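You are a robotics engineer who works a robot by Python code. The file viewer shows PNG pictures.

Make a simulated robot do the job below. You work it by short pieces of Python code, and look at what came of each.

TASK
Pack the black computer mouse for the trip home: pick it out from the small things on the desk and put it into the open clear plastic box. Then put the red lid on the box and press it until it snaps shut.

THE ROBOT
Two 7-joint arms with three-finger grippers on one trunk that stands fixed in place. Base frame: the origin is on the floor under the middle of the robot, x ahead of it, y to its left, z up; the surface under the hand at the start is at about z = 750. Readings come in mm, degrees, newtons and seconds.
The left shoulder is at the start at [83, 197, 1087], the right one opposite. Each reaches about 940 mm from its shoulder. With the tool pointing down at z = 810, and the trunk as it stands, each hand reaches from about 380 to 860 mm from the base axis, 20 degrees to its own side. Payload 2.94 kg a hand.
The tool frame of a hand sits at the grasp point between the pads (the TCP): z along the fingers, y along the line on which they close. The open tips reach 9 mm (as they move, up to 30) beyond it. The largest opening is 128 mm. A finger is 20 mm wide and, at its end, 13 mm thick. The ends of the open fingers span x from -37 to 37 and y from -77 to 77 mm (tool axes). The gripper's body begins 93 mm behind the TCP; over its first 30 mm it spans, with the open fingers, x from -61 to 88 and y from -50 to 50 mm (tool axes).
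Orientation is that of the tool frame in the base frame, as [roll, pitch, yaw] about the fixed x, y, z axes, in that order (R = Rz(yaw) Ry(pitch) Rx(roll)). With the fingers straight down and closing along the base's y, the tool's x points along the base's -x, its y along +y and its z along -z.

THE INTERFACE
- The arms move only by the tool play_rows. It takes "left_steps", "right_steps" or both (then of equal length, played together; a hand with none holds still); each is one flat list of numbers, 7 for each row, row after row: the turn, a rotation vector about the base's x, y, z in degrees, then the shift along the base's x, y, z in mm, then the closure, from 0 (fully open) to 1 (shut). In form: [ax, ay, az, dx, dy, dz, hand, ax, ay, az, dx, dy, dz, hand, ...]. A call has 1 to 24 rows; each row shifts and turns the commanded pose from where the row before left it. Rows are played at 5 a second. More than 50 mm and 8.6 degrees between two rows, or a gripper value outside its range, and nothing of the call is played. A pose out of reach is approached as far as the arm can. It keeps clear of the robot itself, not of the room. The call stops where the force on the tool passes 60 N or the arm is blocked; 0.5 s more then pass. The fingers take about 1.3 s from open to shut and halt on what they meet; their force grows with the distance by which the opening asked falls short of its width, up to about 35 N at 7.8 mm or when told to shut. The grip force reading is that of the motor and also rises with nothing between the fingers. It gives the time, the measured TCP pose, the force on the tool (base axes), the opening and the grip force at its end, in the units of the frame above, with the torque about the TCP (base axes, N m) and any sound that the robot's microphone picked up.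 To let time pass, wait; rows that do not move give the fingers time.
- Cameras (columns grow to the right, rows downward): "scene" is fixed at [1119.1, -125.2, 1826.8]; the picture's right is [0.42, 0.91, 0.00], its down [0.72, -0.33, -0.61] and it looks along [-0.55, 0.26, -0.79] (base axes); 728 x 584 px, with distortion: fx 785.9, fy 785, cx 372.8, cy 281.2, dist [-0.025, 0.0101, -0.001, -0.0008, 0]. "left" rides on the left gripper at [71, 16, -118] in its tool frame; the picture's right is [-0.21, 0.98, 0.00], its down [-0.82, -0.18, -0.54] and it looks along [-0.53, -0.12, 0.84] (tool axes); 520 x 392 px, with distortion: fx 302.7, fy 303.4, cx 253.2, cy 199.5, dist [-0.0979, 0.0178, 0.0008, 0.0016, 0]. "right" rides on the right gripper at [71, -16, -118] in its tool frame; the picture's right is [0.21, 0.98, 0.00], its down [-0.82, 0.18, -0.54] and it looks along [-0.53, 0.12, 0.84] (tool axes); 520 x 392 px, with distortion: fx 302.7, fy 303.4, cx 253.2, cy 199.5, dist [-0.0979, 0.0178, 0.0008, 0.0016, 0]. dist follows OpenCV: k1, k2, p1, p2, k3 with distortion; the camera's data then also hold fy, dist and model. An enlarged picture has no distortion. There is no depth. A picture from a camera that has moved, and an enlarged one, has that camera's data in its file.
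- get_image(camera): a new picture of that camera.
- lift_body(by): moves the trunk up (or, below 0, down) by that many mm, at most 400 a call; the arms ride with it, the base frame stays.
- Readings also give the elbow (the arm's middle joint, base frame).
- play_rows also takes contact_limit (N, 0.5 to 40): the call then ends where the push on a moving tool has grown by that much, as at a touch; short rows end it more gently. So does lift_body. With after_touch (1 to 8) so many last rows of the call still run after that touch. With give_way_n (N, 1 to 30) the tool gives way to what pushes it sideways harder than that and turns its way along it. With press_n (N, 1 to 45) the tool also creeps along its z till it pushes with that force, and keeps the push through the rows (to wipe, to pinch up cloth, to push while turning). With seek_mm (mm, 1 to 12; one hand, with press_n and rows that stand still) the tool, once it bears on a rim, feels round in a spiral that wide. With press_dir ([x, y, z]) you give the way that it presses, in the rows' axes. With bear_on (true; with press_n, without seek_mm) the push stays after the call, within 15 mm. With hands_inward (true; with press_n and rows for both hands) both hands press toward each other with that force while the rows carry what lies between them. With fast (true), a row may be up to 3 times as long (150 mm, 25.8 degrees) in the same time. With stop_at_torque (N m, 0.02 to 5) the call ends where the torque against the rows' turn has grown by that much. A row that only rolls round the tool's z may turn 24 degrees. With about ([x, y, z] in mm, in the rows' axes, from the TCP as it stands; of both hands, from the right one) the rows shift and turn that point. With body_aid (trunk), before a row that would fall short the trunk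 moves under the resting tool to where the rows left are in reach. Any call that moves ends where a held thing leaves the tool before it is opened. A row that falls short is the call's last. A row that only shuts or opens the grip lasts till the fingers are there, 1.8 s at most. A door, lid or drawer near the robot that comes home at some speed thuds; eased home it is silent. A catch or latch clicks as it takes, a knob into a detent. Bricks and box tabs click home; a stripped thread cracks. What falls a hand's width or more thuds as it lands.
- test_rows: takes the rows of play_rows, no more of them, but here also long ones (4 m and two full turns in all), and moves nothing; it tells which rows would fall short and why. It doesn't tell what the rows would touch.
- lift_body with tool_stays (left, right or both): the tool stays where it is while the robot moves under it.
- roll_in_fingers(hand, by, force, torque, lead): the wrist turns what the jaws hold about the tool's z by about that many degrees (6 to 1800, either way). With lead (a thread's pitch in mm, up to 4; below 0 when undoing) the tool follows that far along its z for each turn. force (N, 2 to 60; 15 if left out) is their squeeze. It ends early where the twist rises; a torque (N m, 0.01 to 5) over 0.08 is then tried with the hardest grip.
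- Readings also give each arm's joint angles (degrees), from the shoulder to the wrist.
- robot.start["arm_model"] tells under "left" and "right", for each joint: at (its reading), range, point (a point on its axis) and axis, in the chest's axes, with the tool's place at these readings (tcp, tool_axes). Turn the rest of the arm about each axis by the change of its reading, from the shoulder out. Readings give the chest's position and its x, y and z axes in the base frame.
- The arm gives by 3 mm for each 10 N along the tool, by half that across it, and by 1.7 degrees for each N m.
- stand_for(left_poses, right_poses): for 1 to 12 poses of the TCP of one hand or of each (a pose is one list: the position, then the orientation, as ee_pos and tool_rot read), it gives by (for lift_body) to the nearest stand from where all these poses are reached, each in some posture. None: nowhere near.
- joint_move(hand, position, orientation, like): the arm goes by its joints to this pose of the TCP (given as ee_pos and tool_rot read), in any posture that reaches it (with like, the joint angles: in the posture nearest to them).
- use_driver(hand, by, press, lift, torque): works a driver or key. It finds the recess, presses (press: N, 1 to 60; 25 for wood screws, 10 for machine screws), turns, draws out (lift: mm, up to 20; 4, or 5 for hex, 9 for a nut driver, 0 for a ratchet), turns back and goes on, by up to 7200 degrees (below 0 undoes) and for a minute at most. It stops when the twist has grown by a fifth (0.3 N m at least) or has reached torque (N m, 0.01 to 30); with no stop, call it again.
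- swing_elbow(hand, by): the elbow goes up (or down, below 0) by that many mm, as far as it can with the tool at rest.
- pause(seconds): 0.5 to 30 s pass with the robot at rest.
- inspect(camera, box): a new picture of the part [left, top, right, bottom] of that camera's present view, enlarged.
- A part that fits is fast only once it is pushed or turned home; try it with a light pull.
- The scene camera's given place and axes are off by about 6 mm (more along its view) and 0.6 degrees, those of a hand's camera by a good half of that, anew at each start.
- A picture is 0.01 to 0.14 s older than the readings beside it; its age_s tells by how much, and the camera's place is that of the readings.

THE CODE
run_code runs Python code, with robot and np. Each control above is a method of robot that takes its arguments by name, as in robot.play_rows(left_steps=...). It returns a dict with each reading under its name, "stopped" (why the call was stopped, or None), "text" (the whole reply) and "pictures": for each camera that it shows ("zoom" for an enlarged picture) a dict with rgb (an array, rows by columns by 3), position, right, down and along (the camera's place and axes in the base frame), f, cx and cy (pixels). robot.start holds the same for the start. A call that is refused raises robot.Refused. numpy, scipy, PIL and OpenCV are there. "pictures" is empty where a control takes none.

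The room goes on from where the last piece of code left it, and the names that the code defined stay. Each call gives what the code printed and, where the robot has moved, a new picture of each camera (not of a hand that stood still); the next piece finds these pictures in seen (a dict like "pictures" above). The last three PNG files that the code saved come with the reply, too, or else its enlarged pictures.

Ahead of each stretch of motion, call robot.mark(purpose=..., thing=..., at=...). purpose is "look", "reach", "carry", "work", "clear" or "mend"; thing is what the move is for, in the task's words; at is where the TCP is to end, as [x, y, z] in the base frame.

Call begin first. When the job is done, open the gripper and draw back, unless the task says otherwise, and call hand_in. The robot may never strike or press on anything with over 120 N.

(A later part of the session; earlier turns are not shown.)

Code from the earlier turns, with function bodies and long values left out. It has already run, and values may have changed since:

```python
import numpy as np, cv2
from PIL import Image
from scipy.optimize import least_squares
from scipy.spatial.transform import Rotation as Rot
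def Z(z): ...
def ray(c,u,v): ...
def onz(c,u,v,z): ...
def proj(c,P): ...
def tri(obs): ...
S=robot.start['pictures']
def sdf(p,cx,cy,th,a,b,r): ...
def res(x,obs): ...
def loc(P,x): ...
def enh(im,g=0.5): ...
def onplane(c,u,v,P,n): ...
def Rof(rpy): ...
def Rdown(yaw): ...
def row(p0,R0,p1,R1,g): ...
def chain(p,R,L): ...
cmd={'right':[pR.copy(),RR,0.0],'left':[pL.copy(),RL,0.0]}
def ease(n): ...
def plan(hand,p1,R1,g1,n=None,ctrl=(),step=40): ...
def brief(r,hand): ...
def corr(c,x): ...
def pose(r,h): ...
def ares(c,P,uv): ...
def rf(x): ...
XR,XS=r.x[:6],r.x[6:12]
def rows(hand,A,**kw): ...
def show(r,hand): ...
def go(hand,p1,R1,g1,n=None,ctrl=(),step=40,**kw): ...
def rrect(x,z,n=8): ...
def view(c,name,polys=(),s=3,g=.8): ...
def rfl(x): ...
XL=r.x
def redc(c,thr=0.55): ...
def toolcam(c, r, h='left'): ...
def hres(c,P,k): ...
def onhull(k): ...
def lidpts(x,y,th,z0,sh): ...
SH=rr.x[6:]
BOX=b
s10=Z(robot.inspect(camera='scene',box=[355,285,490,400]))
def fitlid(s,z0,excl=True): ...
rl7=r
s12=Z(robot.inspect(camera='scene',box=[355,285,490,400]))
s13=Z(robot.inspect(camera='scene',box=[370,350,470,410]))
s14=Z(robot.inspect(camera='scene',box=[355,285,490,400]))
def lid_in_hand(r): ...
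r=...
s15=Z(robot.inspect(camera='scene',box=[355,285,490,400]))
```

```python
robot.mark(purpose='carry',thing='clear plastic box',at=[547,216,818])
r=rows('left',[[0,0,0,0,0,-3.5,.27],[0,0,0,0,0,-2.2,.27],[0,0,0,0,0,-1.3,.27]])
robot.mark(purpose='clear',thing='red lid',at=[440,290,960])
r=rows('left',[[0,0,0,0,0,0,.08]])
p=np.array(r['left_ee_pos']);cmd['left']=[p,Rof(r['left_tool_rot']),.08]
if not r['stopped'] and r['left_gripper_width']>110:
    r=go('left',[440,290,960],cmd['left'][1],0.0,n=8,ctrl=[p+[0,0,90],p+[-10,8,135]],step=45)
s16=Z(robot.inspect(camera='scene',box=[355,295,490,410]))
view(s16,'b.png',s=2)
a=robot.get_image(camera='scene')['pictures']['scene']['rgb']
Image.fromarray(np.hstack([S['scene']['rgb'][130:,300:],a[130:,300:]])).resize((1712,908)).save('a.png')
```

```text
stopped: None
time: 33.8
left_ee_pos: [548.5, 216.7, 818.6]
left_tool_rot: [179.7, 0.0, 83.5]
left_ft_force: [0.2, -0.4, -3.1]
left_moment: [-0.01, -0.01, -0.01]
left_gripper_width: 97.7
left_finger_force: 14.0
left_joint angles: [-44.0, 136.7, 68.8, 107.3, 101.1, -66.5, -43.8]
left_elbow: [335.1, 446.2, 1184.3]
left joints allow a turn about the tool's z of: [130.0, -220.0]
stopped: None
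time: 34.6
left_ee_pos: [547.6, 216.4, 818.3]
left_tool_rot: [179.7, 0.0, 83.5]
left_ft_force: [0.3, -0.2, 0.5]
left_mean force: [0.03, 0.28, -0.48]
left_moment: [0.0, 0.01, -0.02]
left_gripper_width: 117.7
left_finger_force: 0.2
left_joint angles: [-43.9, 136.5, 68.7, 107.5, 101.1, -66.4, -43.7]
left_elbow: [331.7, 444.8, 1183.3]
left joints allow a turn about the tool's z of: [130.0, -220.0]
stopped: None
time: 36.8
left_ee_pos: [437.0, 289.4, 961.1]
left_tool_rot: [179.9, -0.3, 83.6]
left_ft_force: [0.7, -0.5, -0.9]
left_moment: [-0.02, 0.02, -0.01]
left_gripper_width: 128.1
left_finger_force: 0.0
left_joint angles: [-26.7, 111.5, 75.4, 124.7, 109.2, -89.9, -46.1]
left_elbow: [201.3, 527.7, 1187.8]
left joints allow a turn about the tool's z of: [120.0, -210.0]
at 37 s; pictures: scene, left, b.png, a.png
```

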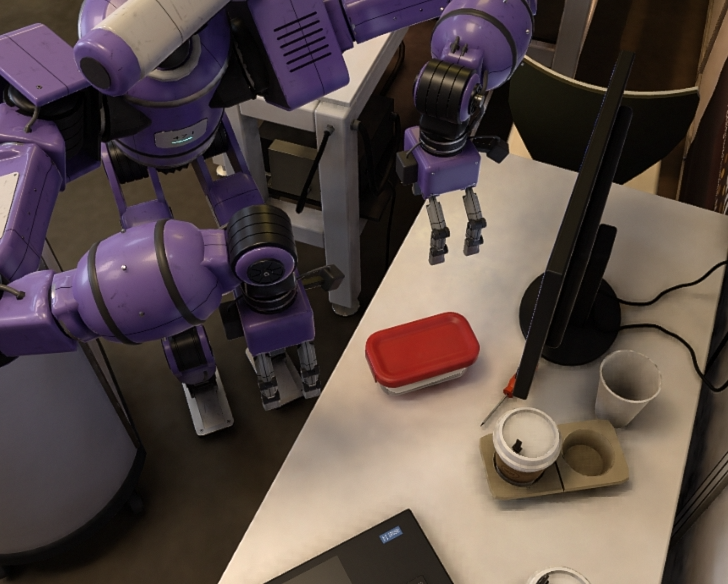

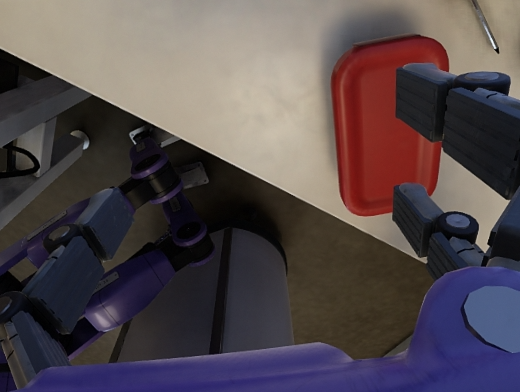

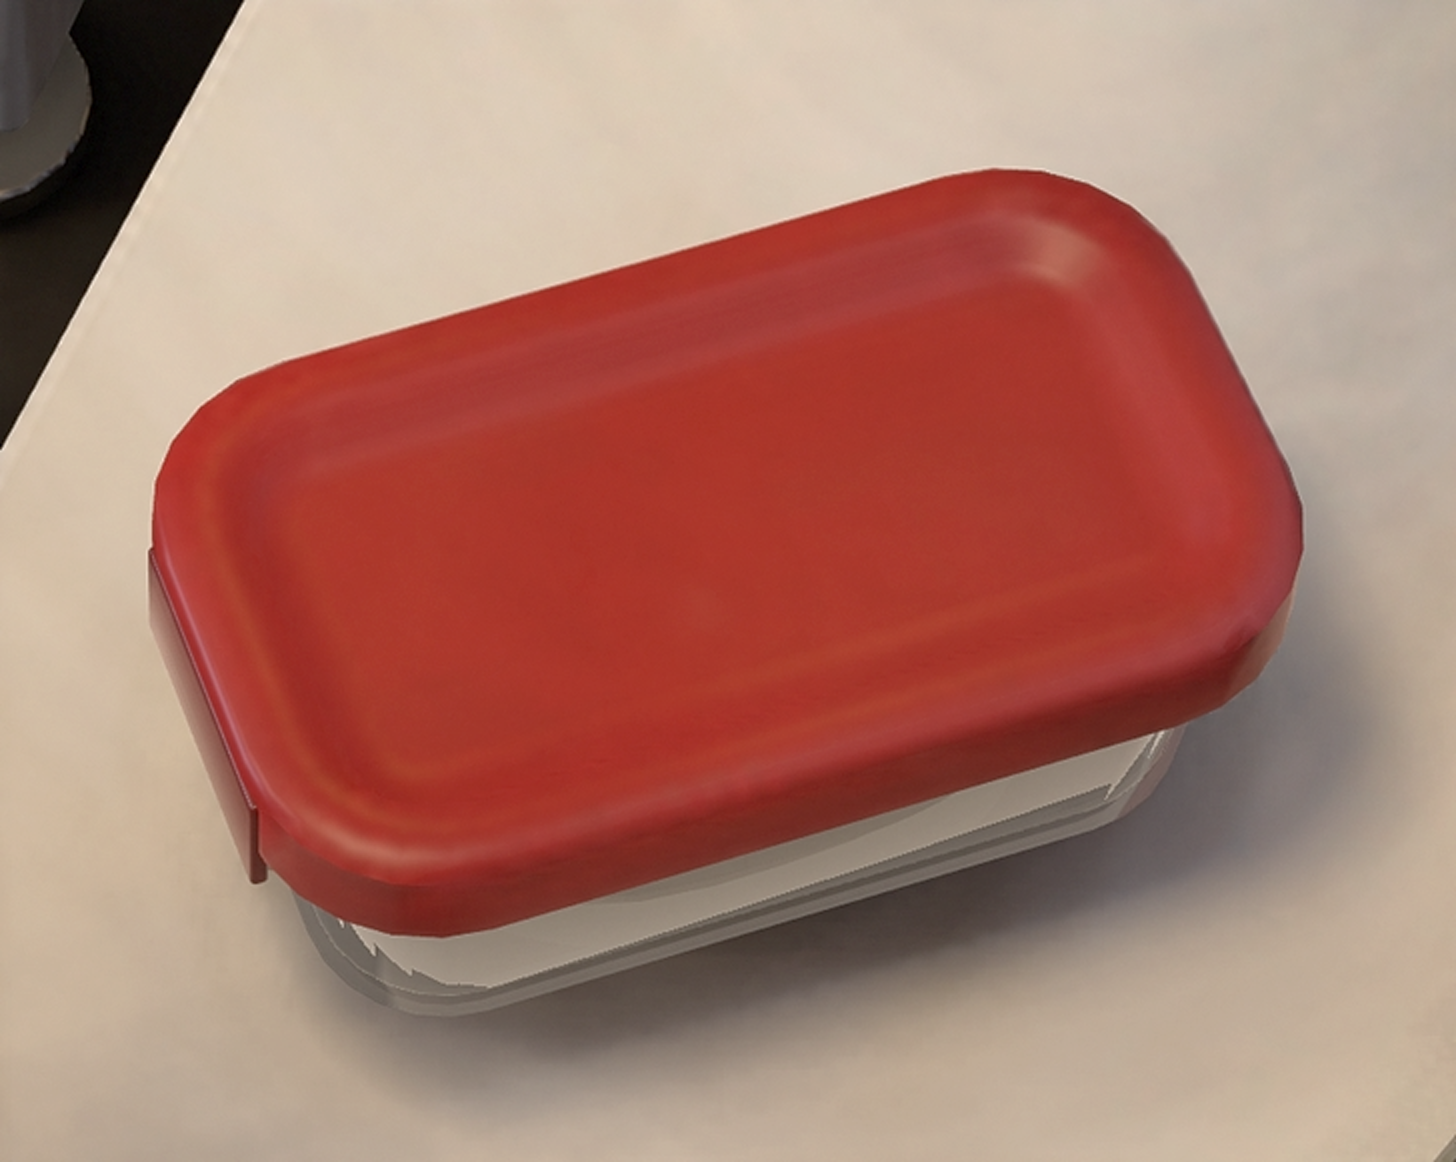

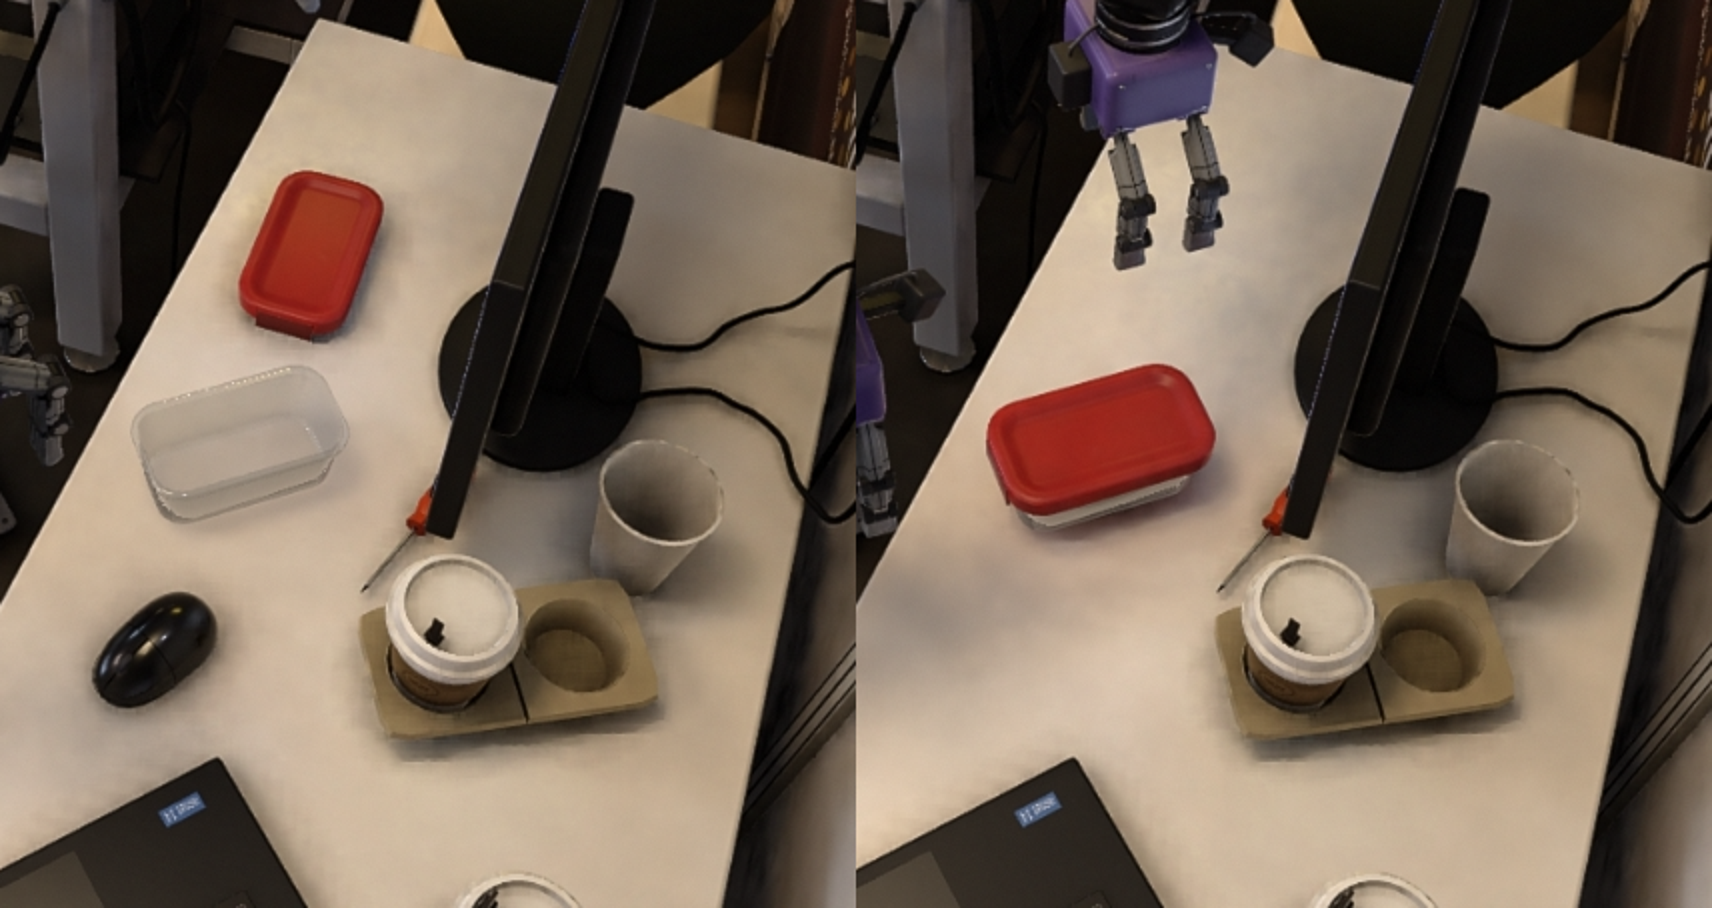

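Request:
hand_in()

```text
Handed in.
```

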